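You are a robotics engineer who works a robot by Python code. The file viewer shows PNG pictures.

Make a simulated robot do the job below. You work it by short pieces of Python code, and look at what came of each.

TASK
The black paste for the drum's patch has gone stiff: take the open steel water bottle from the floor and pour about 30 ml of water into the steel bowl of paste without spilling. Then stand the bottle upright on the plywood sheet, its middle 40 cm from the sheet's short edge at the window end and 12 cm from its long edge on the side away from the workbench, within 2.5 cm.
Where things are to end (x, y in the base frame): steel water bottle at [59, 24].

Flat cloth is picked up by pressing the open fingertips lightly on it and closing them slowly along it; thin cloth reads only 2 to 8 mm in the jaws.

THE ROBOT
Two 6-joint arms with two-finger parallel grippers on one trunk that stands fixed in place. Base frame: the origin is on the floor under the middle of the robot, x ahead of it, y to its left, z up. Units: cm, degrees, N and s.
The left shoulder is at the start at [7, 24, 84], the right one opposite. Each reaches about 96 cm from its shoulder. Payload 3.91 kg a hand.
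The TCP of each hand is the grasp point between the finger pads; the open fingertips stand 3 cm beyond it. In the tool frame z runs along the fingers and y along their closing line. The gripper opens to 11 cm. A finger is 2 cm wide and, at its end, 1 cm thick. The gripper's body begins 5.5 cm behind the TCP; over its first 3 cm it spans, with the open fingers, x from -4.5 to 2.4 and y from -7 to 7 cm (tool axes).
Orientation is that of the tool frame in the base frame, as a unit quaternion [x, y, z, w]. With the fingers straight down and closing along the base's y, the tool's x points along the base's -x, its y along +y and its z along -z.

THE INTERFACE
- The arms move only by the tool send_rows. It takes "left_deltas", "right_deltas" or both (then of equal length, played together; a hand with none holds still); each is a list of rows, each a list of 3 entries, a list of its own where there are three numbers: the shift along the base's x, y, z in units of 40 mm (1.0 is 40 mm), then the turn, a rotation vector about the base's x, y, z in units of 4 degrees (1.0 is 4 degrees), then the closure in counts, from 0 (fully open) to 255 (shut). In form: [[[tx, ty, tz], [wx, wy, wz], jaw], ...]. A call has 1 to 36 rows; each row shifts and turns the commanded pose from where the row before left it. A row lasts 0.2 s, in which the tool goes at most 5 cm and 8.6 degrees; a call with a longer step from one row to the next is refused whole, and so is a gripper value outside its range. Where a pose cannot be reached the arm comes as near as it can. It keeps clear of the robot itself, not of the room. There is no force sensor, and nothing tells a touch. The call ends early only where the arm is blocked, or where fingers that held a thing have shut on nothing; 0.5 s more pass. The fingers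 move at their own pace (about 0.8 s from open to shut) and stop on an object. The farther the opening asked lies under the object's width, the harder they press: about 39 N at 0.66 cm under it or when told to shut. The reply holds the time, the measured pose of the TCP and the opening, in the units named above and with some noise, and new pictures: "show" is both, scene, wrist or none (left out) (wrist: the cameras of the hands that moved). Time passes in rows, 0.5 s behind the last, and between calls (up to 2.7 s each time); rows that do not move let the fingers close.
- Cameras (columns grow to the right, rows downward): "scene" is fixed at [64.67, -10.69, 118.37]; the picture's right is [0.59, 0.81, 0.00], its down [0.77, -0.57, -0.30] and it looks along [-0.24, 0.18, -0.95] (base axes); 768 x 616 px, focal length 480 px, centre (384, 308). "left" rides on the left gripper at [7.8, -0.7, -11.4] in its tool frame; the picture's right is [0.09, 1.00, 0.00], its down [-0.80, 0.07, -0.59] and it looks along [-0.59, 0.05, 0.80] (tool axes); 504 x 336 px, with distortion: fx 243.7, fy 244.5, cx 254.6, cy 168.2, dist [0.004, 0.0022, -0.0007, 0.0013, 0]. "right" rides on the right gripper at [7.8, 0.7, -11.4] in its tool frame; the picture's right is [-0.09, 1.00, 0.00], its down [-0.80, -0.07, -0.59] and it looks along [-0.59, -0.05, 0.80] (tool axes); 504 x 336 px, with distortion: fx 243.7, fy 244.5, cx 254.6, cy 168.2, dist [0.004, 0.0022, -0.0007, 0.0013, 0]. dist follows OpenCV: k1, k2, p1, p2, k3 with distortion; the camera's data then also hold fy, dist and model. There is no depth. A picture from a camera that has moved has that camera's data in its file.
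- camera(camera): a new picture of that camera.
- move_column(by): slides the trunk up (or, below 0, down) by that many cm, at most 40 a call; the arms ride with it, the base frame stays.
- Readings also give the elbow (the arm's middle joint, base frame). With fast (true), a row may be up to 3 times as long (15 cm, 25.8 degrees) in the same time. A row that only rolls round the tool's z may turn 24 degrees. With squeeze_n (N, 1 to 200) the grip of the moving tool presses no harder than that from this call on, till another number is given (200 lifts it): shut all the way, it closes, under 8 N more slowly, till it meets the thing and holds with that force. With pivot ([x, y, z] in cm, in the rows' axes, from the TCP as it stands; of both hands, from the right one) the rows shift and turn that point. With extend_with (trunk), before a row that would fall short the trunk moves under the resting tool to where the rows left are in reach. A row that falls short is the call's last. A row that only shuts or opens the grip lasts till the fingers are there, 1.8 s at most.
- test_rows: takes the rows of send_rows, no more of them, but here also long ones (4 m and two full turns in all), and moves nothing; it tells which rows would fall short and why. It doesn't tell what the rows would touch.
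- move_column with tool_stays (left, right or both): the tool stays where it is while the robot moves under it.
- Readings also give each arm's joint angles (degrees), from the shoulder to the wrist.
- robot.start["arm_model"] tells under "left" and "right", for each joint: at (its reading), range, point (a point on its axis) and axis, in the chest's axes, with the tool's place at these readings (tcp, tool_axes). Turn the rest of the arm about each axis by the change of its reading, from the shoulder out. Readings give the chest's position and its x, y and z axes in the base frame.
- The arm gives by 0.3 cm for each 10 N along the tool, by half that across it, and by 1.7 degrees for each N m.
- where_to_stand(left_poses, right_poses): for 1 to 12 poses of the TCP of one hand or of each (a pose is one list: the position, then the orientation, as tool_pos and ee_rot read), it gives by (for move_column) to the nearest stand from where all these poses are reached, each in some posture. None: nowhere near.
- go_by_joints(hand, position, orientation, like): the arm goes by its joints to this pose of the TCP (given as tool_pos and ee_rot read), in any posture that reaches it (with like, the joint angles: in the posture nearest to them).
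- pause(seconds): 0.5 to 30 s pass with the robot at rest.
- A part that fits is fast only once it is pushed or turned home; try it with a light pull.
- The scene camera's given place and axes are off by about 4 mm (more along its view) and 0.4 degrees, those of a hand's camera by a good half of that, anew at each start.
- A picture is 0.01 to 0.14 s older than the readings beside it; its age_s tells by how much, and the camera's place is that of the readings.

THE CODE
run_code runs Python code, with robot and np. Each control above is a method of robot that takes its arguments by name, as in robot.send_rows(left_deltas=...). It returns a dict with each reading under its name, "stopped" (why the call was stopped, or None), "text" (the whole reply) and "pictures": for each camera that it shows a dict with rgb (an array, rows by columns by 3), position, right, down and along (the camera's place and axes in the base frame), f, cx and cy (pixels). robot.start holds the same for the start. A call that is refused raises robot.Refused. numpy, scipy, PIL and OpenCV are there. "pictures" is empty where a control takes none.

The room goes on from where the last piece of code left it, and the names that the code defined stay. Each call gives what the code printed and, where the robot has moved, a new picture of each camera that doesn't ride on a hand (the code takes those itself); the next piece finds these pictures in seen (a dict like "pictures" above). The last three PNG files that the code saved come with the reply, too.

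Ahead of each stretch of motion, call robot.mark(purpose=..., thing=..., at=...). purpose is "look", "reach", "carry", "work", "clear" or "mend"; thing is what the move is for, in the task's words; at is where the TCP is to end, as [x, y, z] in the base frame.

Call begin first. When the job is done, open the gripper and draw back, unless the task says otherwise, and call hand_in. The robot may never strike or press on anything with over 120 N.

Request:
begin()

```text
The code runs in /workdir/runs/start0.
time: 0.0
left_tool_pos: [48.52, 44.45, 35.88]
left_ee_rot: [-0.002, 1.0, 0.001, 0.0]
left_gripper_width: 11.03
left_joint angles: [6.3, 31.3, 0.0, 95.9, 31.8, -101.3, 3.1]
left_elbow: [12.65, 45.44, 49.27]
right_tool_pos: [47.27, -39.83, 32.57]
right_ee_rot: [0.0, 1.0, 0.001, 0.0]
right_gripper_width: 11.01
right_joint angles: [3.9, 24.3, 0.0, 97.3, 24.7, -100.6, 3.1]
right_elbow: [11.58, -40.84, 46.87]
trunk travel left (down, up): [-33.5, 60.5]
chest position: [-0.03, -0.16, 83.99]
chest axes: [[1.0, 0.0004, -0.0007], [-0.0004, 1.0, 0.0012], [0.0007, -0.0012, 1.0]]
at 0 s; pictures: scene
```

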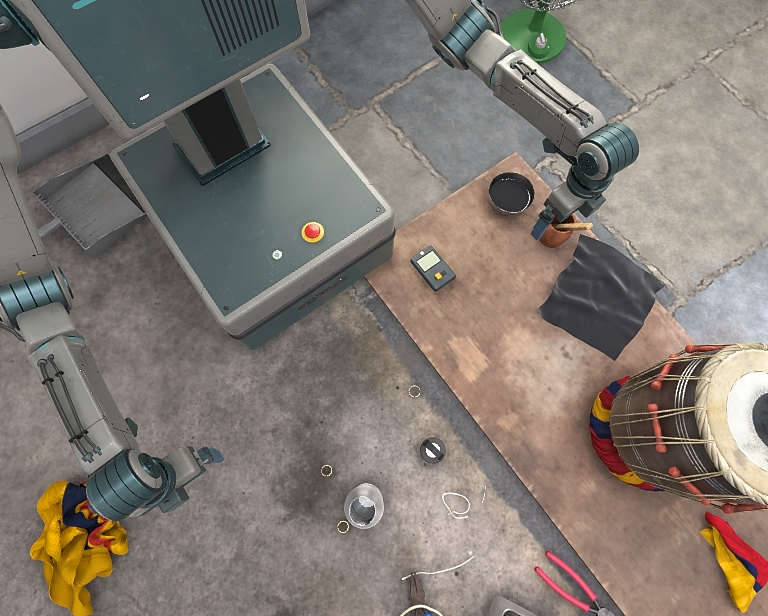

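```python
from PIL import Image
import cv2
print(robot.start.keys())
print(robot.start['arm_model'])
P={}
for c in ['scene','left','right']:
    r=robot.camera(camera=c); P[c]=r['pictures'][c]
    print({k:v for k,v in P[c].items() if k!='rgb'})
Image.fromarray(P['scene']['rgb']).resize((1536,1232),Image.LANCZOS).save('s.png')
Image.fromarray(P['left']['rgb']).resize((1008,672),Image.LANCZOS).save('l.png')
Image.fromarray(P['right']['rgb']).resize((1008,672),Image.LANCZOS).save('r.png')
```

```text
dict_keys(['stopped', 'text', 'time', 'left_tool_pos', 'left_ee_rot', 'left_gripper_width', 'left_joint angles', 'left_elbow', 'right_tool_pos', 'right_ee_rot', 'right_gripper_width', 'right_joint angles', 'right_elbow', 'trunk travel left (down, up)', 'chest position', 'chest axes', 'pictures', 'arm_model'])
{'left': {'at': [6.34, 31.3, 0.0, 95.85, 31.78, -101.32, 3.13], 'range': [[-66.0, 170.0], [-23.0, 147.0], [0.0, 0.0], [2.0, 144.0], [-164.0, 164.0], [-115.0, 115.0], [-172.0, 172.0]], 'point': [[6.94, 16.68, 0.03], [6.94, 24.1, 0.02], [8.1, 30.47, -10.43], [12.82, 45.36, -34.6], [24.49, 45.78, -33.99], [48.45, 44.49, -29.17], [48.45, 44.48, -34.67]], 'axis': [[0.0, -1.0, 0.0012], [0.9938, 0.0001, 0.1111], [0.0, 0.0, 0.0], [0.0577, -0.8551, -0.5153], [-0.979, 0.0527, -0.1971], [-0.054, -0.9985, 0.0012], [-0.0007, 0.0013, 1.0]], 'slides': [False, False, False, False, False, False, False], 'tcp': [48.46, 44.46, -48.17], 'tool_axes': [[-1.0, -0.0006, -0.0007], [-0.0006, 1.0, -0.0013], [0.0007, -0.0013, -1.0]]}, 'right': {'at': [3.91, 24.28, 0.0, 97.32, 24.67, -100.57, 3.05], 'range': [[-66.0, 170.0], [-23.0, 147.0], [0.0, 0.0], [2.0, 144.0], [-164.0, 164.0], [-115.0, 115.0], [-172.0, 172.0]], 'point': [[6.94, -16.48, 0.07], [6.94, -23.9, 0.08], [7.71, -28.97, -11.1], [11.51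, -40.8, -37.05], [23.2, -41.01, -36.71], [47.22, -39.73, -32.2], [47.23, -39.73, -37.7]], 'axis': [[0.0, -1.0, 0.0012], [-0.9976, -0.0001, -0.069], [0.0, 0.0, 0.0], [-0.0284, -0.9111, 0.4112], [0.9815, 0.0526, 0.1842], [0.0533, -0.9986, 0.0011], [0.0008, -0.0011, -1.0]], 'slides': [False, False, False, False, False, False, False], 'tcp': [47.24, -39.75, -51.2], 'tool_axes': [[-1.0, -0.0001, -0.0008], [-0.0001, 1.0, -0.0011], [0.0008, -0.0011, -1.0]]}}
{'position': array([ 64.67, -10.69, 118.37]), 'right': array([0.5926, 0.8055, 0.    ]), 'down': array([ 0.7683, -0.5653, -0.3003]), 'along': array([-0.2419,  0.178 , -0.9538]), 'f': 480.5, 'cx': 384.0, 'cy': 308.0, 'age_s': 0.021}
{'position': array([40.82, 43.63, 47.21]), 'right': array([-0.0897,  0.9959,  0.0017]), 'down': array([0.8014, 0.0712, 0.5938]), 'along': array([ 0.5913,  0.0547, -0.8046]), 'f': 243.7, 'cx': 254.6, 'cy': 168.2, 'fy': 244.5, 'dist': array([ 0.004 ,  0.0022, -0.0007,  0.0013,  0.    ]), 'model': 'radial', 'age_s': 0.042}
{'position': array([ 39.55, -39.07,  44.07]), 'right': array([ 8.650e-02,  9.963e-01, -9.000e-04]), 'down': array([ 0.8018, -0.0691,  0.5935]), 'along': array([ 0.5913, -0.0521, -0.8048]), 'f': 243.7, 'cx': 254.6, 'cy': 168.2, 'fy': 244.5, 'dist': array([ 0.004 ,  0.0022, -0.0007,  0.0013,  0.    ]), 'model': 'radial', 'age_s': 0.048}
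at 0 s; pictures: s.png, l.png, r.png
```

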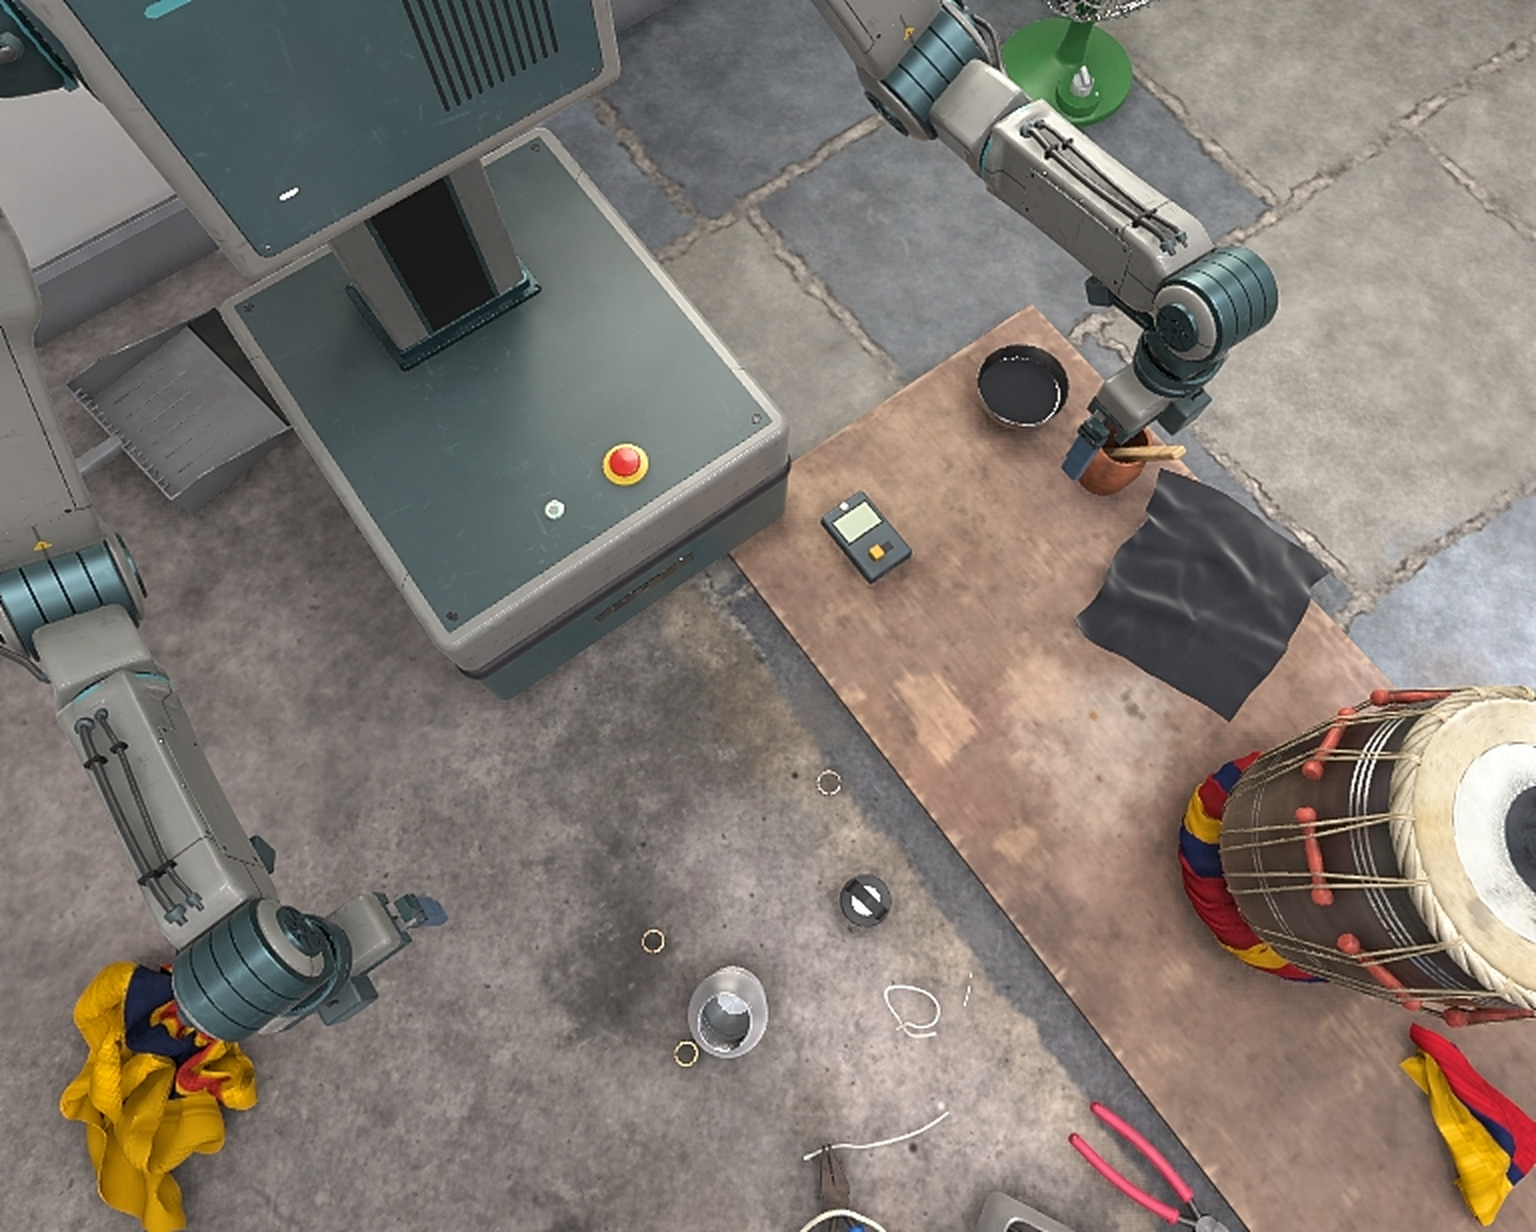

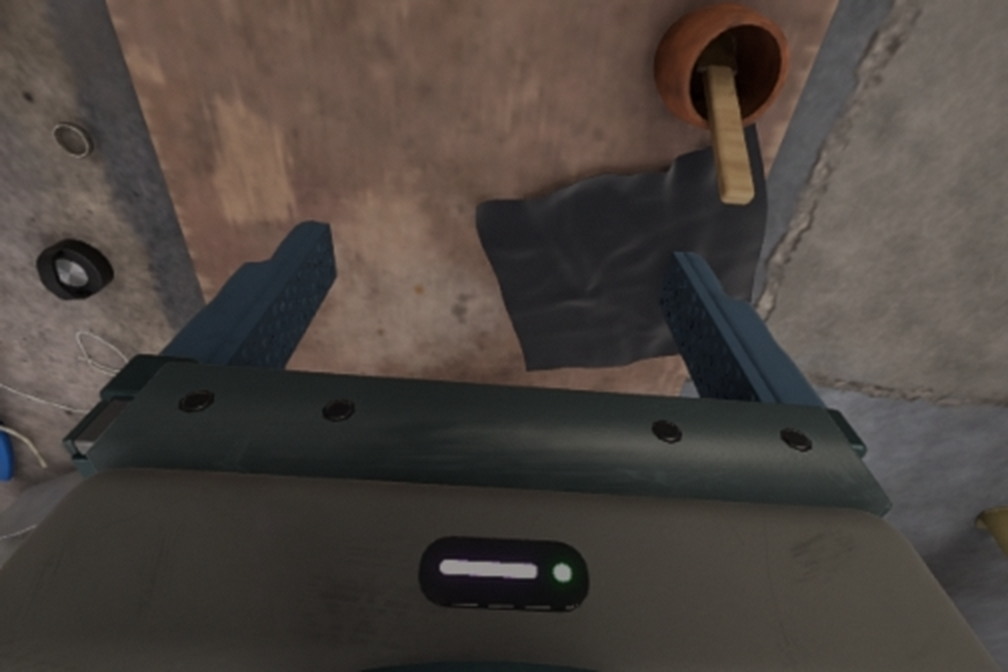

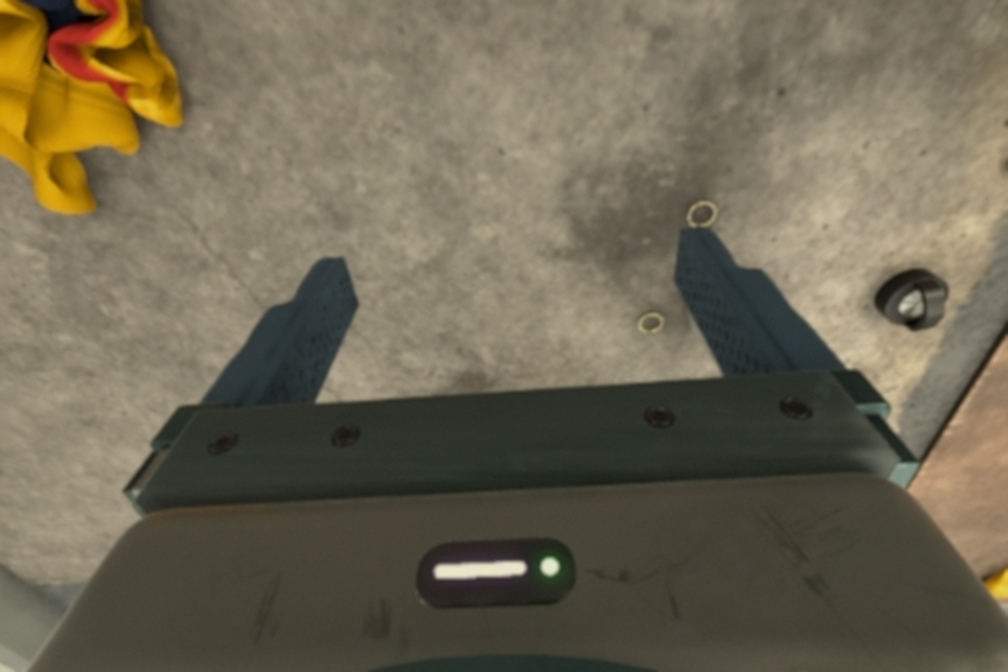

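```python
def ray(p,u,v):
    fy=p.get('fy',p['f'])
    x=(u-p['cx'])/p['f']; y=(v-p['cy'])/fy
    if 'dist' in p:
        K=np.array([[p['f'],0,p['cx']],[0,fy,p['cy']],[0,0,1]])
        x,y=cv2.undistortPoints(np.array([[[u,v]]],float),K,np.array(p['dist']))[0,0]
    d=np.array(p['along'])+x*np.array(p['right'])+y*np.array(p['down'])
    return np.array(p['position']),d
def onz(p,u,v,z):
    o,d=ray(p,u,v); return o+d*(z-o[2])/d[2]
def proj(p,X):
    X=np.atleast_2d(X)-np.array(p['position'])
    z=X@p['along']; x=X@p['right']/z; y=X@p['down']/z
    if 'dist' in p:
        k1,k2,p1,p2,k3=p['dist']; r2=x*x+y*y; s=1+k1*r2+k2*r2*r2
        x,y=x*s+2*p1*x*y+p2*(r2+2*x*x), y*s+p1*(r2+2*y*y)+2*p2*x*y
    return np.stack([p['cx']+p['f']*x,p['cy']+p.get('fy',p['f'])*y],-1)
def crop(img,u0,v0,u1,v1,s,name):
    Image.fromarray(img[v0:v1,u0:u1]).resize(((u1-u0)*s,(v1-v0)*s),Image.BICUBIC).save(name)
ims=[robot.camera(camera='scene')['pictures']['scene']['rgb'].astype(float) for i in range(6)]
S=np.mean(ims,0).astype(np.uint8)
crop(S,324,466,404,546,12,'a.png')
crop(S,472,154,552,234,12,'b.png')
sc=P['scene']
for n,(u,v) in dict(corner=(516,152),e1=(365,277),e2=(615,616),e3=(694,342),cap=(432,450),bot=(364,500),bowl=(511,196),pot=(555,235),tuner=(433,268),drum=(595,430)).items():
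    print(n,onz(sc,u,v,0).round(1),onz(sc,u,v,1.5).round(1))
```

```text
corner [19.3 69.9  0. ] [19.8 68.9  1.5]
e1 [24.8 12.4  0. ] [25.3 12.2  1.5]
e2 [120.   10.3  -0. ] [119.3  10.    1.5]
e3 [88.3 69.2  0. ] [88.  68.1  1.5]
cap [69.7 -0.3  0. ] [69.6 -0.4  1.5]
bot [ 69.1 -19.7   0. ] [ 69.1 -19.6   1.5]
bowl [29.3 59.3  0. ] [29.7 58.4  1.5]
pot [45.4 61.1  0. ] [45.7 60.2  1.5]
tuner [33.4 28.5  0. ] [33.8 28.   1.5]
drum [89.2 33.9  0. ] [88.9 33.4  1.5]
at 0 s; pictures: a.png, b.png
```

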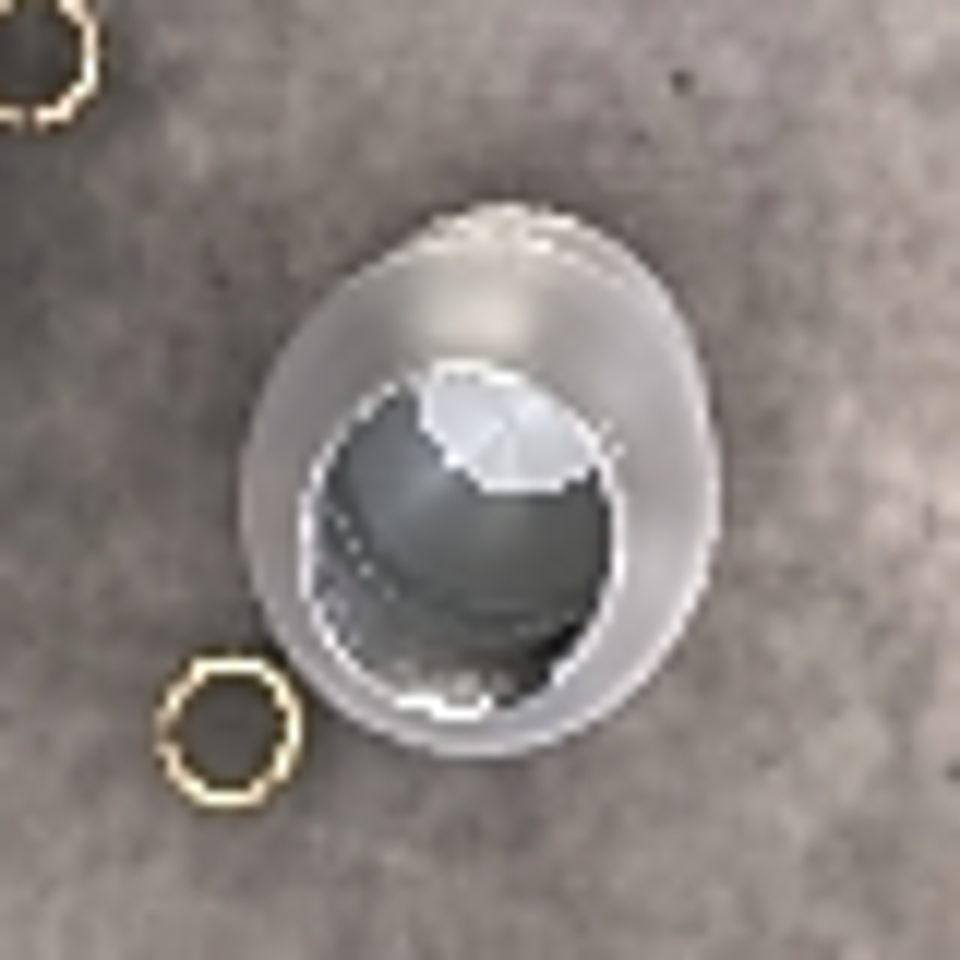

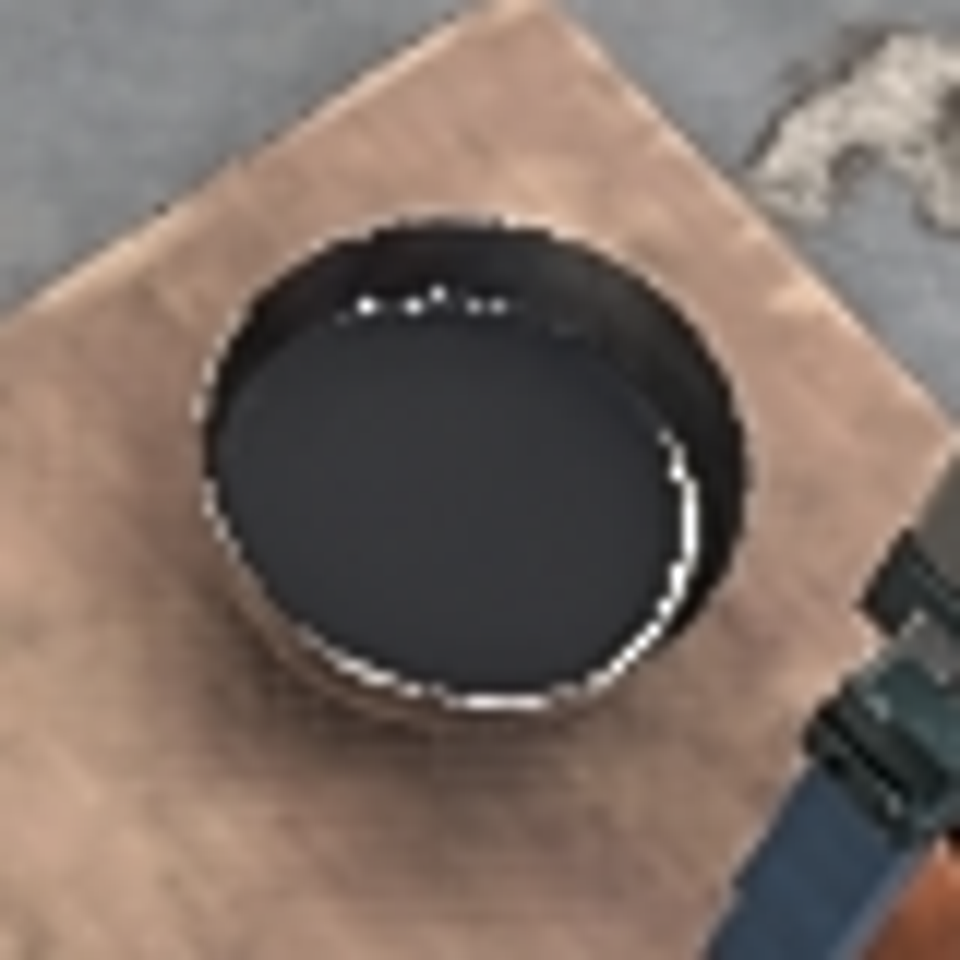

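```python
from scipy.spatial.transform import Rotation as Rot, Slerp
from scipy.optimize import least_squares
def c2p(pts,u0,v0,s): return np.array([[u0+x/s-0.5,v0+y/s-0.5] for x,y in pts])
def circ(p,px,z):
    Q=np.array([onz(p,u,v,z)[:2] for u,v in px])
    r=least_squares(lambda a:np.hypot(*(Q-a[:2]).T)-a[2],[*Q.mean(0),3]); return r.x.round(2),np.abs(r.fun).max().round(2)
mouth=c2p([(303,550),(345,425),(460,365),(575,420),(622,530),(570,660),(460,712),(350,665)],324,466,12)
body=c2p([(240,510),(270,640),(380,735),(480,758),(600,715),(690,620),(722,500),(265,390)],324,466,12)
base=c2p([(510,203),(450,213),(590,225)],324,466,12)
for z in [0,15,18,21,24,27]: print(z,circ(sc,mouth,z),circ(sc,body,z))
print([onz(sc,u,v,0.5).round(2) for u,v in base])
rim=c2p([(197,420),(250,290),(450,213),(640,285),(750,470),(690,630),(510,705),(340,660),(215,520)],472,154,12)
for z in [4,5,6,7,8]: print('rim',z,circ(sc,rim,z))
print('base bottom',onz(sc,254,349,0))
for z in [15,20,25,30]: print(z,[onz(sc,u,v,z)[:2].round(1) for u,v in [(394,213),(229,334),(111,150),(271,63)]])
def tri(obs):
    A=np.zeros((3,3));b=np.zeros(3)
    for p,u,v in obs:
        o,d=ray(p,u,v); d=d/np.linalg.norm(d); M=np.eye(3)-np.outer(d,d); A+=M;b+=M@o
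    X=np.linalg.solve(A,b); return X.round(2),[ (proj(p,X)[0]-[u,v]).round(1) for p,u,v in obs]
print('stick',tri([(sc,592,226),(P['left'],368,99)]))
print('cloth corner',tri([(sc,538,311),(P['left'],238,102)]))
print('cloth corner',tri([(sc,615,360),(P['left'],263,185)]))
print('spot',tri([(sc,546,357.5),(P['left'],209,144)]))
print('ring',tri([(sc,414,391),(P['left'],36,69.5)]))
print('ring',tri([(sc,326.3,470),(P['right'],351,106.5)]))
print('ring',tri([(sc,342.6,526.5),(P['right'],325,161)]))
AM=robot.start['arm_model']['left']
def fk(q,cz=84.0,full=False):
    R=np.eye(3);t=np.zeros(3);pts=[]
    for i in range(7):
        p=np.array(AM['point'][i]);a=np.array(AM['axis'][i])
        pts.append(R@p+t)
        if i==2: continue
        Ri=Rot.from_rotvec(a/np.linalg.norm(a)*np.radians(q[i]-AM['at'][i])).as_matrix()
        t=t+R@(p-Ri@p);R=R@Ri
    off=np.array([0,-0.1,cz])
    T=R@np.array(AM['tcp'])+t+off; Rt=R@np.array(AM['tool_axes']).T
    return (T,Rt,np.array(pts)+off) if full else (T,Rt)
print(fk(AM['at']))
```

```text
0 (array([ 70.63, -21.32,   3.02]), np.float64(0.04)) (array([ 70.22, -20.61,   4.57]), np.float64(0.1))
15 (array([ 69.87, -19.97,   2.64]), np.float64(0.03)) (array([ 69.52, -19.35,   3.99]), np.float64(0.09))
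18 (array([ 69.72, -19.7 ,   2.56]), np.float64(0.03)) (array([ 69.38, -19.1 ,   3.88]), np.float64(0.08))
21 (array([ 69.57, -19.43,   2.49]), np.float64(0.03)) (array([ 69.24, -18.85,   3.76]), np.float64(0.08))
24 (array([ 69.42, -19.16,   2.41]), np.float64(0.03)) (array([ 69.1 , -18.6 ,   3.65]), np.float64(0.08))
27 (array([ 69.27, -18.89,   2.33]), np.float64(0.03)) (array([ 68.96, -18.35,   3.53]), np.float64(0.08))
[array([ 66.31, -17.05,   0.5 ]), array([ 65.77, -18.09,   0.5 ]), array([ 67.54, -16.05,   0.5 ])]
rim 4 (array([29.39, 57.83,  6.22]), np.float64(0.16))
rim 5 (array([29.7 , 57.23,  6.17]), np.float64(0.16))
rim 6 (array([30.  , 56.63,  6.12]), np.float64(0.16))
rim 7 (array([30.31, 56.03,  6.06]), np.float64(0.16))
rim 8 (array([30.62, 55.43,  6.01]), np.float64(0.16))
base bottom [ 23.98097589 -21.34534035   0.        ]
15 [array([20.6, 24.7]), array([ 23. , -22.7]), array([-35.8, -22. ]), array([-35.1,  25. ])]
20 [array([22.7, 23. ]), array([ 25. , -22.1]), array([-31. , -21.5]), array([-30.3,  23.3])]
25 [array([24.8, 21.3]), array([ 27. , -21.5]), array([-26.1, -20.9]), array([-25.5,  21.6])]
30 [array([27. , 19.6]), array([ 29. , -20.9]), array([-21.2, -20.4]), array([-20.6,  19.9])]
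stick (array([51.38, 59.89, 15.81]), [array([-0.8,  0.3]), array([1.3, 0.9])])
cloth corner (array([58.86, 42.14,  1.58]), [array([-0.2, -0.1]), array([0.2, 0.3])])
cloth corner (array([79.68, 49.29,  1.05]), [array([ 0.1, -0. ]), array([-0. , -0.1])])
spot (array([69.16, 36.11,  0.79]), [array([ 0.4, -0. ]), array([-0.3, -0.3])])
ring (array([56.36,  4.72,  0.3 ]), [array([0.7, 0.4]), array([-0.8, -1. ])])
ring (array([ 58.67, -22.87,   0.95]), [array([-0. ,  0.1]), array([ 0.1, -0.1])])
ring (array([ 70.72, -26.65,   0.86]), [array([ 0.1, -0.2]), array([-0.2,  0.2])])
(array([48.46, 44.36, 35.83]), array([[-1.0e+00, -6.0e-04,  7.0e-04],
       [-6.0e-04,  1.0e+00, -1.3e-03],
       [-7.0e-04, -1.3e-03, -1.0e+00]]))
at 0 s; pictures: none, as the robot has not moved
```

```python
idx=[0,1,3,4,5,6]
lo=np.array([AM['range'][i][0] for i in idx]);hi=np.array([AM['range'][i][1] for i in idx])
AX=[np.array(a)/(np.linalg.norm(a) or 1) for a in AM['axis']];PT=[np.array(a) for a in AM['point']]
def rv(a,th):
    K=np.array([[0,-a[2],a[1]],[a[2],0,-a[0]],[-a[1],a[0],0]]);return np.eye(3)+np.sin(th)*K+(1-np.cos(th))*K@K
TA=Rot.from_matrix(np.array(AM['tool_axes']).T).as_matrix()
def fkj(q6,cz):
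    R=np.eye(3);t=np.array([0,-0.1,cz]);ps=[];ax=[]
    for k,i in enumerate(idx):
        ps.append(R@PT[i]+t);ax.append(R@AX[i])
        Ri=rv(AX[i],np.radians(q6[k]-AM['at'][i]));t=t+R@(PT[i]-Ri@PT[i]);R=R@Ri
    T=R@np.array(AM['tcp'])+t
    ps=np.array(ps);ax=np.array(ax)
    J=np.vstack([np.cross(ax,T-ps).T,20*ax.T])
    return T,R@TA,J,ps
def ik(T,R,cz,q0,it=40):
    q=np.array(q0,float)
    for _ in range(it):
        t,r,J,ps=fkj(q,cz)
        e=np.r_[T-t,20*Rot.from_matrix(R@r.T).as_rotvec()]
        if np.linalg.norm(e)<0.01:return q,True
        d=np.degrees(np.linalg.solve(J.T@J+0.5*np.eye(6),J.T@e));m=np.abs(d).max()
        q+=d*min(1,30/m)
    return q,False
def allik(T,R,cz):
    out=[]
    for j5,j6,j7 in [(0,60,0),(0,-60,0),(120,60,120),(-120,-60,-120),(120,-60,120),(-120,60,120)]:
        q,ok=ik(T,R,cz,[10,10,80,j5,j6,j7])
        if not ok: continue
        q=(q+180)%360-180
        m=min((q-lo).min(),(hi-q).min())
        if m>-25 and not any(np.abs(q-o[0]).max()<2 for o in out): out.append((q,m))
    return out
def Rg(yaw,p):
    y,p=np.radians([yaw,p]);a=np.array([np.cos(y),np.sin(y),0]);u=np.array([0,0,1.])
    z=a*np.cos(p)-u*np.sin(p);x=a*np.sin(p)+u*np.cos(p)
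    return np.stack([x,np.cross(z,x),z],1)
fmt=lambda s:[(q.round().astype(int).tolist(),round(m)) for q,m in s]
for cz in [52,64,76]:
  for p in [0,25]:
    for yaw in [-90,-70,-50,-25,0,20]:
        print(cz,p,yaw,fmt(allik(np.array([69.4,-19.2,12]),Rg(yaw,p),cz)))
```

```text
52 0 -90 []
52 0 -70 [([33, -21, 42, -100, 55, -105], 2), ([33, -21, 42, 80, -55, 75], 2)]
52 0 -50 [([23, -27, 54, -102, 36, -105], -4), ([23, -27, 54, 78, -36, 75], -4)]
52 0 -25 [([18, -34, 56, -64, 12, -149], -11), ([18, -34, 56, 116, -12, 31], -11)]
52 0 0 [([22, -39, 43, -154, -32, -60], -16), ([22, -39, 43, 27, 32, 120], -16)]
52 0 20 []
52 25 -90 [([46, -21, 34, -129, 71, -90], 2), ([46, -21, 34, 51, -71, 90], 2)]
52 25 -70 [([33, -25, 54, -140, 59, -74], -2), ([33, -25, 54, 40, -59, 106], -2)]
52 25 -50 [([25, -31, 64, -157, 45, -59], -8), ([25, -31, 64, 23, -45, 121], -8)]
52 25 -25 [([19, -38, 65, 165, 26, -23], -15), ([19, -38, 65, -15, -26, 157], -15)]
52 25 0 [([22, -43, 55, 94, 30, 52], -20), ([22, -43, 55, -86, -30, -128], -20)]
52 25 20 [([33, -43, 35, 78, 54, 85], -20), ([33, -43, 35, -102, -54, -95], -20)]
64 0 -90 []
64 0 -70 []
64 0 -50 []
64 0 -25 []
64 0 0 []
64 0 20 []
64 25 -90 []
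64 25 -70 [([42, -21, 19, -117, 43, -101], 2), ([42, -21, 19, 63, -43, 79], 2)]
64 25 -50 [([30, -25, 39, -133, 28, -81], -2), ([30, -25, 39, 47, -28, 99], -2)]
64 25 -25 [([25, -31, 41, 155, 7, -5], -8), ([25, -31, 41, -24, -7, 175], -8)]
64 25 0 [([34, -35, 21, 65, 33, 100], -12), ([34, -35, 21, -115, -33, -80], -12)]
64 25 20 []
76 0 -90 []
76 0 -70 []
76 0 -50 []
76 0 -25 []
76 0 0 []
76 0 20 []
76 25 -90 []
76 25 -70 []
76 25 -50 []
76 25 -25 []
76 25 0 []
76 25 20 []
at 0 s; pictures: none, as the robot has not moved
```

```python
qB=[35,-21,42,60,-55,90]
def show(T,R,cz,q0=qB):
    q,ok=ik(np.array(T,float),R,cz,q0,80)
    ps=fkj(q,cz)[3]
    return (q.round(1).tolist(),'elb',ps[2].round().tolist(),'wr',ps[4].round().tolist()) if ok else None
for cz in [52,56,60]:
  for p in [10,20,30]:
    for yaw in [-85,-78,-70]:
        print('grasp',cz,p,yaw,show([69.4,-19,12],Rg(yaw,p),cz))
bowl=np.array([30,56.6])
for cz in [58,72]:
  for yaw in [-45,-20,0,20,45]:
    for sgn in [1,-1]:
      R0=Rg(yaw,20);a=np.array([np.cos(np.radians(yaw)),np.sin(np.radians(yaw)),0])
      d=np.cross(a*sgn,[0,0,1]);res=[]
      q=np.array([0,40,90,90,-60,60.])
      for th in [0,40,80]:
        Q=rv(a*sgn,np.radians(th));lipz=[26,21,12][[0,40,80].index(th)]
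        T=np.r_[bowl,lipz]-Q@(d*2.5+[0,0,10])
        q,ok=ik(T,Q@R0,cz,q,80);res.append((q.round().astype(int).tolist(),ok))
      print('pour',cz,yaw,sgn,'dir',d.round(1)[:2],res)
for yaw in [-80,-60,-40,-20,0]:
    print('place',yaw,[show([59,24,13],Rg(yaw,20),cz) for cz in [58]])
```

```text
grasp 52 10 -85 ([42.9, -19.6, 32.1, 69.9, -66.6, 80.3], 'elb', [35.0, 10.0, 25.0], 'wr', [68.0, -0.0, 15.0])
grasp 52 10 -78 ([37.2, -20.9, 41.7, 66.6, -61.4, 85.3], 'elb', [32.0, 9.0, 23.0], 'wr', [66.0, -1.0, 15.0])
grasp 52 10 -70 ([32.0, -22.6, 49.3, 62.9, -54.9, 89.5], 'elb', [29.0, 8.0, 21.0], 'wr', [63.0, -1.0, 15.0])
grasp 52 20 -85 ([41.7, -21.0, 38.9, 55.6, -67.6, 90.5], 'elb', [34.0, 9.0, 25.0], 'wr', [68.0, -1.0, 18.0])
grasp 52 20 -78 ([36.9, -22.3, 46.7, 51.8, -63.2, 95.8], 'elb', [31.0, 8.0, 23.0], 'wr', [66.0, -2.0, 18.0])
grasp 52 20 -70 ([32.3, -24.1, 53.4, 47.0, -57.5, 101.1], 'elb', [29.0, 7.0, 21.0], 'wr', [63.0, -2.0, 18.0])
grasp 52 30 -85 ([42.0, -22.7, 42.5, 42.3, -69.9, 98.5], 'elb', [34.0, 8.0, 25.0], 'wr', [68.0, -3.0, 21.0])
grasp 52 30 -78 ([37.7, -24.0, 49.2, 38.3, -66.3, 104.1], 'elb', [31.0, 7.0, 24.0], 'wr', [66.0, -3.0, 21.0])
grasp 52 30 -70 ([33.6, -25.8, 55.1, 33.0, -61.6, 110.3], 'elb', [29.0, 6.0, 22.0], 'wr', [64.0, -4.0, 21.0])
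grasp 56 10 -85 None
grasp 56 10 -78 ([40.5, -19.6, 29.5, 73.2, -58.6, 75.4], 'elb', [34.0, 10.0, 28.0], 'wr', [66.0, -1.0, 15.0])
grasp 56 10 -70 ([34.2, -21.3, 39.7, 69.7, -52.2, 80.6], 'elb', [30.0, 9.0, 26.0], 'wr', [63.0, -1.0, 15.0])
grasp 56 20 -85 ([45.1, -19.9, 26.7, 60.8, -63.1, 81.8], 'elb', [36.0, 10.0, 30.0], 'wr', [68.0, -1.0, 18.0])
grasp 56 20 -78 ([38.8, -21.1, 37.4, 56.7, -59.1, 88.5], 'elb', [32.0, 9.0, 27.0], 'wr', [66.0, -2.0, 18.0])
grasp 56 20 -70 ([33.5, -22.7, 45.4, 52.2, -53.4, 94.4], 'elb', [29.0, 8.0, 26.0], 'wr', [63.0, -2.0, 18.0])
grasp 56 30 -85 ([44.0, -21.6, 32.9, 46.0, -64.6, 92.2], 'elb', [35.0, 9.0, 30.0], 'wr', [68.0, -3.0, 21.0])
grasp 56 30 -78 ([38.9, -22.8, 41.2, 41.9, -61.3, 98.7], 'elb', [32.0, 8.0, 28.0], 'wr', [66.0, -3.0, 21.0])
grasp 56 30 -70 ([34.3, -24.4, 48.1, 36.8, -56.7, 105.4], 'elb', [30.0, 7.0, 26.0], 'wr', [64.0, -4.0, 21.0])
grasp 60 10 -85 None
grasp 60 10 -78 None
grasp 60 10 -70 ([39.1, -19.9, 24.7, 80.1, -49.7, 67.6], 'elb', [33.0, 10.0, 31.0], 'wr', [63.0, -1.0, 15.0])
grasp 60 20 -85 None
grasp 60 20 -78 ([43.7, -19.8, 22.2, 65.0, -54.1, 77.3], 'elb', [35.0, 10.0, 34.0], 'wr', [66.0, -2.0, 18.0])
grasp 60 20 -70 ([36.3, -21.4, 34.4, 59.6, -49.1, 85.3], 'elb', [31.0, 9.0, 30.0], 'wr', [63.0, -2.0, 19.0])
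grasp 60 30 -85 ([50.6, -20.3, 14.1, 54.2, -56.7, 81.1], 'elb', [38.0, 10.0, 37.0], 'wr', [68.0, -3.0, 22.0])
grasp 60 30 -78 ([41.9, -21.5, 29.8, 47.5, -55.4, 91.2], 'elb', [34.0, 9.0, 33.0], 'wr', [66.0, -3.0, 21.0])
grasp 60 30 -70 ([36.2, -23.0, 38.8, 42.1, -51.2, 99.1], 'elb', [31.0, 8.0, 31.0], 'wr', [64.0, -4.0, 21.0])
pour 58 -45 1 dir [-0.7 -0.7] [([-71, 90, 84, 216, -63, 20], False), ([-46, 71, 77, 196, -53, -2], True), ([-32, 57, 67, 188, -60, -38], True)]
pour 58 -45 -1 dir [0.7 0.7] [([-76, 89, 91, 221, -59, 9], False), ([-90, 100, 90, 222, -75, 41], True), ([-114, 121, 80, 237, -103, 67], True)]
pour 58 -20 1 dir [-0.3 -0.9] [([-72, 85, 96, 248, -49, -1], False), ([-91, 101, 89, 274, -75, -41], True), ([-114, 121, 80, 303, -106, -72], True)]
pour 58 -20 -1 dir [0.3 0.9] [([-77, 87, 104, 255, -52, -11], False), ([-94, 102, 102, 252, -74, 28], True), ([-115, 123, 92, 261, -105, 63], True)]
pour 58 0 1 dir [ 0. -1.] [([-100, 111, 105, 290, -86, -12], False), ([-92, 100, 99, 295, -80, -50], True), ([-115, 122, 90, 323, -109, -72], True)]
pour 58 0 -1 dir [0. 1.] [([-84, 93, 111, 283, -67, -23], False), ([-100, 112, 110, 281, -88, 20], True), ([-115, 129, 99, 284, -113, 62], True)]
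pour 58 20 1 dir [ 0.3 -0.9] [([-81, 90, 113, 120, 72, 154], False), ([-98, 109, 107, 141, 95, 132], True), ([-115, 127, 98, 168, 113, 114], True)]
pour 58 20 -1 dir [-0.3  0.9] [([-63, 68, 118, 118, 53, 132], True), ([-55, 55, 115, 98, 36, 175], True), ([-47, 43, 105, 58, 34, 242], True)]
pour 58 45 1 dir [ 0.7 -0.7] [([-56, 60, 119, 136, 68, 122], True), ([-55, 56, 115, 135, 76, 84], True), ([-47, 43, 105, 120, 77, 44], True)]
pour 58 45 -1 dir [-0.7  0.7] [([-46, 49, 121, 137, 64, 106], True), ([-41, 40, 117, 125, 48, 143], True), ([-37, 32, 107, 94, 39, 202], True)]
pour 72 -45 1 dir [-0.7 -0.7] [([-24, 50, 58, 150, -68, 52], True), ([-16, 46, 47, 156, -67, 10], True), ([1, 39, 20, 158, -84, -37], True)]
pour 72 -45 -1 dir [0.7 0.7] [([-33, 50, 67, 155, -62, 48], True), ([-31, 46, 64, 146, -76, 87], True), ([-19, 39, 46, 139, -98, 121], True)]
pour 72 -20 1 dir [-0.3 -0.9] [([-37, 50, 72, 179, -42, 40], True), ([-31, 46, 63, 189, -43, -6], True), ([-20, 39, 46, 192, -57, -49], True)]
pour 72 -20 -1 dir [0.3 0.9] [([-42, 48, 80, 183, -38, 34], True), ([-39, 43, 77, 167, -50, 81], True), ([-29, 36, 62, 160, -71, 119], True)]
pour 72 0 1 dir [ 0. -1.] [([-43, 47, 82, 216, -29, 12], True), ([-38, 44, 74, 229, -33, -37], True), ([-28, 37, 60, 224, -47, -73], True)]
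pour 72 0 -1 dir [0. 1.] [([-44, 43, 88, 220, -25, 3], True), ([-40, 38, 85, 188, -33, 65], True), ([-32, 32, 71, 176, -53, 109], True)]
pour 72 20 1 dir [ 0.3 -0.9] [([-43, 42, 90, 263, -29, -30], True), ([-40, 40, 83, 269, -38, -72], True), ([-32, 33, 69, 255, -49, -101], True)]
pour 72 20 -1 dir [-0.3  0.9] [([-41, 37, 94, 89, 27, 137], True), ([-38, 32, 90, 49, 23, 208], True), ([-31, 27, 77, 19, 40, 269], True)]
pour 72 45 1 dir [ 0.7 -0.7] [([-39, 34, 96, 116, 45, 119], True), ([-38, 32, 90, 115, 56, 84], True), ([-31, 26, 77, 100, 64, 56], True)]
pour 72 45 -1 dir [-0.7  0.7] [([-34, 28, 97, 117, 45, 110], True), ([-31, 24, 92, 97, 33, 161], True), ([-26, 20, 79, 58, 38, 233], True)]
place -80 [([16.9, 19.0, 71.9, 88.1, -86.0, 91.3], 'elb', [20.0, 37.0, 22.0], 'wr', [56.0, 42.0, 19.0])]
place -60 [([7.6, 19.5, 84.3, 85.8, -64.6, 102.7], 'elb', [14.0, 38.0, 20.0], 'wr', [50.0, 39.0, 19.0])]
place -40 [([0.5, 16.5, 93.9, 72.7, -45.3, 118.2], 'elb', [9.0, 36.0, 19.0], 'wr', [45.0, 35.0, 19.0])]
place -20 [([-3.9, 9.7, 100.2, 43.7, -31.8, 143.7], 'elb', [6.0, 31.0, 18.0], 'wr', [42.0, 30.0, 20.0])]
place 0 [([-5.3, 0.1, 102.4, -0.0, -27.1, 180.0], 'elb', [5.0, 24.0, 17.0], 'wr', [41.0, 24.0, 20.0])]
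at 0 s; pictures: none, as the robot has not moved
```

```python
print('fan',onz(sc,533,33,2),'wall',onz(sc,20,172,0),onz(sc,310,15,0))
def quat(R): return Rot.from_matrix(R).as_quat().tolist()
def mkrows(poses,T0,R0,jaw):
    rows=[]
    for k,(T,R) in enumerate(poses):
        j=jaw[k] if hasattr(jaw,'__len__') else jaw
        rows.append([((np.array(T)-T0)/4).tolist(),(np.degrees(Rot.from_matrix(R@R0.T).as_rotvec())/4).tolist(),int(j)])
        T0,R0=np.array(T),R
    return rows
def chk(poses,cz,q,every=2):
    for k,(T,R) in enumerate(poses):
        q,ok=ik(np.array(T),R,cz,q,80);ps=fkj(q,cz)[3]
        if k%every==0 or k==len(poses)-1 or not ok: print(k,np.round(T,1),ok,q.round().astype(int),'m',round(min((q-lo).min(),(hi-q).min()),1),'elb',ps[2].round(),'wr',ps[4].round())
    return q
from scipy.interpolate import PchipInterpolator
def spline(keys,n,ts=None):
    keys=np.array(keys,float)
    if ts is None: ts=np.linspace(0,1,len(keys))
    f=PchipInterpolator(ts,keys,axis=0)
    u=np.arange(1,n+1)/n; s=0.5*u+0.5*(3*u*u-2*u**3)
    return f(s)
T0=np.array([48.5,44.45,35.88]);R0=Rg(180,90)
K=spline([[48.5,44.45,35.88,180,90],[65,-3,32,284,44]],20)
path1=[(k[:3],Rg(k[3],k[4])) for k in K]
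q=chk(path1,57,[6,31,96,32,-101,3])
chk([([67.8,-13,28],Rg(284,42)),([68.3,-15,20],Rg(284,32)),([69.3,-18.6,13],Rg(283,22))],57,q,1)
print(robot.where_to_stand(left_poses=[[69.3,-18.6,13]+quat(Rg(283,22)),[65,-3,32]+quat(Rg(284,44))])['text'])
g=S[486:530,342:386].astype(float);g=np.clip((g-50)*2.2,0,255).astype(np.uint8)
Image.fromarray(g).resize((880,880),Image.BICUBIC).save('a.png')
```

```text
fan [ -9.42220437 101.12317769   2.        ] wall [-59.07835371 -47.77587411   0.        ] [-58.45772839  50.54023905   0.        ]
0 [49.  43.1 35.8] True [  29   40  112   53 -135   23] m -20.3 elb [24. 51. 31.] wr [49. 43. 55.]
2 [50.2 39.4 35.5] True [  32   31  110   45 -143   29] m -27.9 elb [27. 45. 28.] wr [52. 40. 54.]
4 [51.9 34.8 35.1] True [  35   21  107   37 -148   38] m -33.4 elb [31. 39. 27.] wr [55. 36. 54.]
6 [53.7 29.5 34.7] True [  38   13  102   34 -150   52] m -35.3 elb [33. 33. 27.] wr [58. 32. 53.]
8 [55.7 23.7 34.2] True [  40    7   98   36 -148   70] m -33.2 elb [34. 29. 27.] wr [60. 28. 52.]
10 [57.8 17.8 33.7] True [  40    1   94   39 -142   87] m -27.4 elb [35. 25. 27.] wr [62. 25. 51.]
12 [59.8 12.  33.2] True [  40   -4   92   40 -134  101] m -19.0 elb [35. 21. 27.] wr [63. 21. 49.]
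14 [61.6  6.6 32.8] True [  39   -8   90   38 -125  111] m -9.6 elb [34. 18. 27.] wr [63. 18. 48.]
16 [63.3  2.  32.4] True [  37  -13   90   34 -115  118] m -0.4 elb [33. 15. 26.] wr [63. 14. 47.]
18 [64.5 -1.6 32.1] True [  36  -17   90   30 -107  123] m 6.2 elb [32. 12. 26.] wr [62. 11. 46.]
19 [65. -3. 32.] True [  35  -18   89   28 -104  124] m 4.6 elb [31. 11. 26.] wr [62. 10. 45.]
0 [ 67.8 -13.   28. ] True [ 37 -26  74  21 -90 121] m -3.0 elb [31.  6. 29.] wr [64.  1. 41.]
1 [ 68.3 -15.   20. ] True [ 33 -23  63  34 -74 111] m -0.4 elb [29.  8. 27.] wr [64.  1. 30.]
2 [ 69.3 -18.6  13. ] True [ 37 -21  41  53 -59  92] m 1.6 elb [32.  9. 28.] wr [65. -1. 20.]
by: None
at 0 s; pictures: scene, a.png
```

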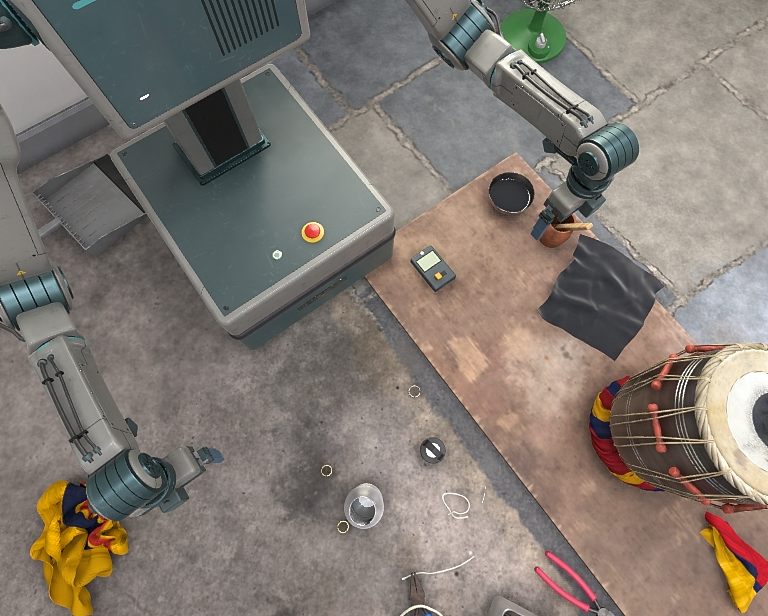

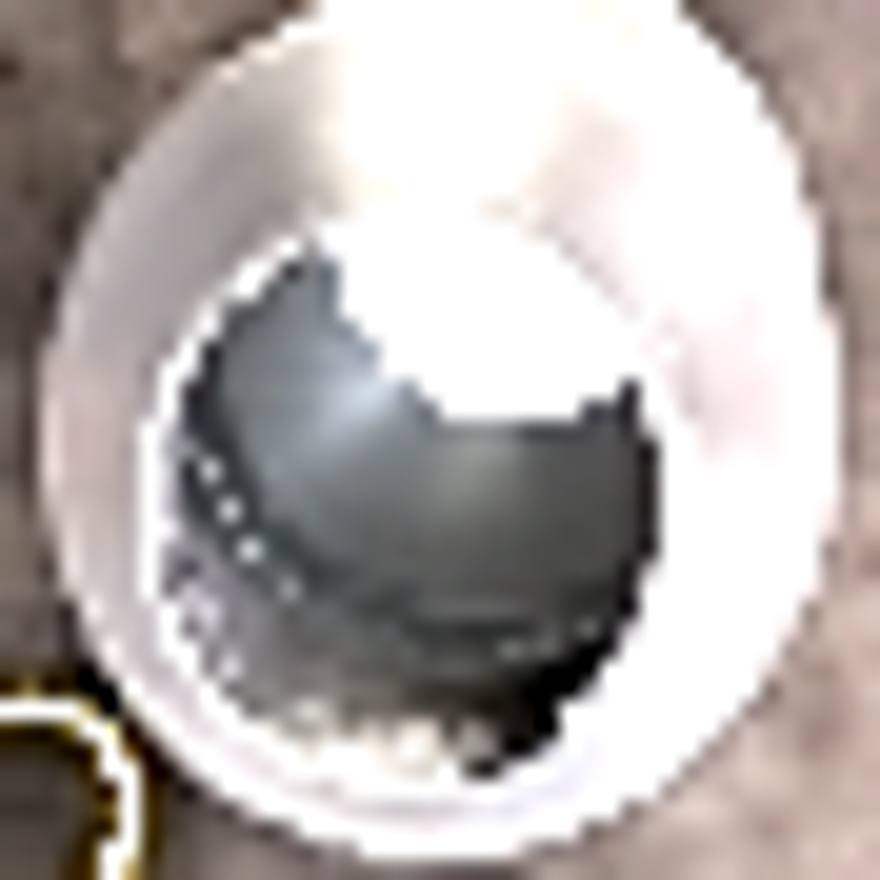

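```python
def wts(poses,hand='left'):
    r=robot.where_to_stand(**{hand+'_poses':[list(map(float,T))+quat(R) for T,R in poses]}); return r.get('by')
for z in [13]:
  for p in [0,10,20,30]:
    print(z,p,[(yaw,wts([([69.3,-18.8,z],Rg(yaw,p))])) for yaw in [-95,-88,-80,-72,-64,-55]])
print(wts([([65,-3,32],Rg(284,44))]))
```

```text
13 0 [(-95, None), (-88, None), (-80, None), (-72, None), (-64, None), (-55, None)]
13 10 [(-95, None), (-88, None), (-80, None), (-72, None), (-64, None), (-55, None)]
13 20 [(-95, None), (-88, None), (-80, None), (-72, None), (-64, None), (-55, None)]
13 30 [(-95, None), (-88, None), (-80, None), (-72, None), (-64, None), (-55, None)]
0.0
at 0 s; pictures: scene
```

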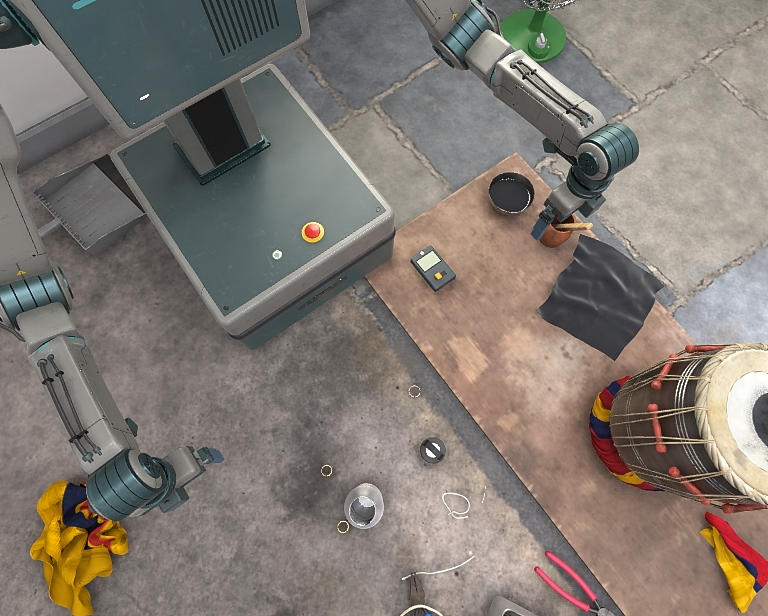

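```python
import time
t=time.time()
for y in [-8,-11,-13,-15,-17]:
    print(y,[(yaw,p,wts([([69.3,y,13],Rg(yaw,p))])) for yaw,p in [(-85,10),(-75,20)]])
print(time.time()-t)
for tgt in [([69.3,-18.8,40],Rg(283,20)),([69.3,-30,44],Rg(283,20)),([69.3,-18.8,13],Rg(283,20))]:
    r=robot.test_rows(left_deltas=mkrows([([60,15,38],Rg(240,45)),tgt],T0,R0,0));print(r['text']);print()
```

```text
-8 [(-85, 10, None), (-75, 20, None)]
-11 [(-85, 10, None), (-75, 20, None)]
-13 [(-85, 10, None), (-75, 20, None)]
-15 [(-85, 10, None), (-75, 20, None)]
-17 [(-85, 10, None), (-75, 20, None)]
1.0587329864501953
left hand would fall short: row 1, 2 (row 1: joint 5 at its end (1 is at the shoulder); short by 22.3 cm and 52.0 degrees; the last pose is in reach with the trunk moved by 5.0 cm; with extend_with the robot looks for a place from which the rows are in reach)

left hand would fall short: row 1, 2 (row 1: joint 5 at its end (1 is at the shoulder); short by 22.3 cm and 52.0 degrees; no clear posture reaches the last pose from here; with extend_with the robot looks for a place from which the rows are in reach)

left hand would fall short: row 1, 2 (row 1: joint 5 at its end (1 is at the shoulder); short by 22.3 cm and 52.0 degrees; no clear posture reaches the last pose from here; with extend_with the robot looks for a place from which the rows are in reach)
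at 0 s; pictures: scene
```

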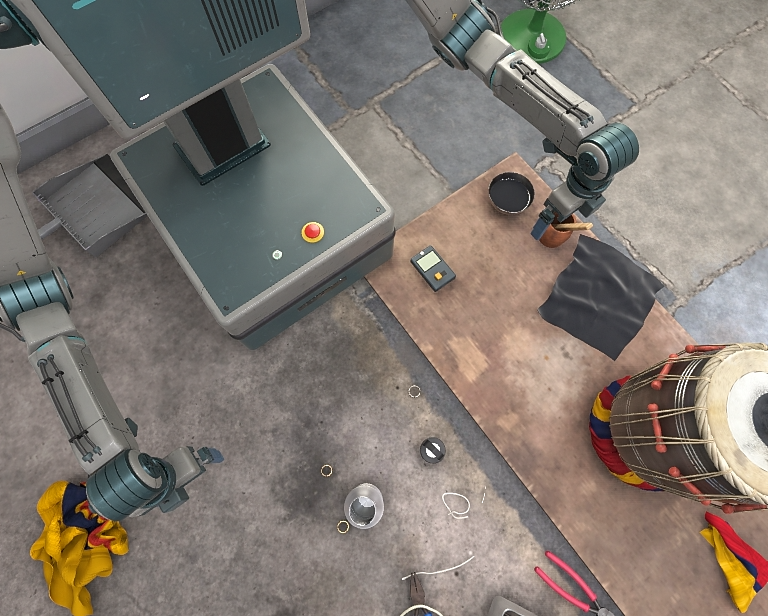

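```python
for z in [40,32,26,22,19,16,13]:
    print(z,[(y,wts([([69.3,y,z],Rg(283,20))])) for y in [-18.8,-14,-8,0,10,20]])
print('right')
for p in [0,20,35,50]:
    print(p,[(yaw,wts([([69.3,-19,13],Rg(yaw,p))],'right')) for yaw in [-30,0,30,60,90]])
print('far left',[(x,wts([([x,40,13],Rg(0,20))])) for x in [60,70,75,80,84,88]])
```

```text
40 [(-18.8, None), (-14, None), (-8, -30.0), (0, -20.0), (10, -20.0), (20, -20.0)]
32 [(-18.8, None), (-14, None), (-8, -20.0), (0, -20.0), (10, -20.0), (20, -30.0)]
26 [(-18.8, None), (-14, None), (-8, -20.0), (0, -10.0), (10, -10.0), (20, -30.0)]
22 [(-18.8, None), (-14, None), (-8, -20.0), (0, None), (10, None), (20, -30.0)]
19 [(-18.8, None), (-14, None), (-8, -20.0), (0, None), (10, None), (20, -30.0)]
16 [(-18.8, None), (-14, None), (-8, -20.0), (0, -20.0), (10, -20.0), (20, -30.0)]
13 [(-18.8, None), (-14, None), (-8, None), (0, None), (10, None), (20, -30.0)]
right
0 [(-30, None), (0, None), (30, None), (60, -30.0), (90, None)]
20 [(-30, -10.0), (0, None), (30, -10.0), (60, -30.0), (90, -30.0)]
35 [(-30, -10.0), (0, -10.0), (30, -10.0), (60, -30.0), (90, -30.0)]
50 [(-30, -10.0), (0, None), (30, -10.0), (60, -20.0), (90, -30.0)]
far left [(60, -20.0), (70, -30.0), (75, -30.0), (80, -30.0), (84, -30.0), (88, None)]
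at 0 s; pictures: scene
```

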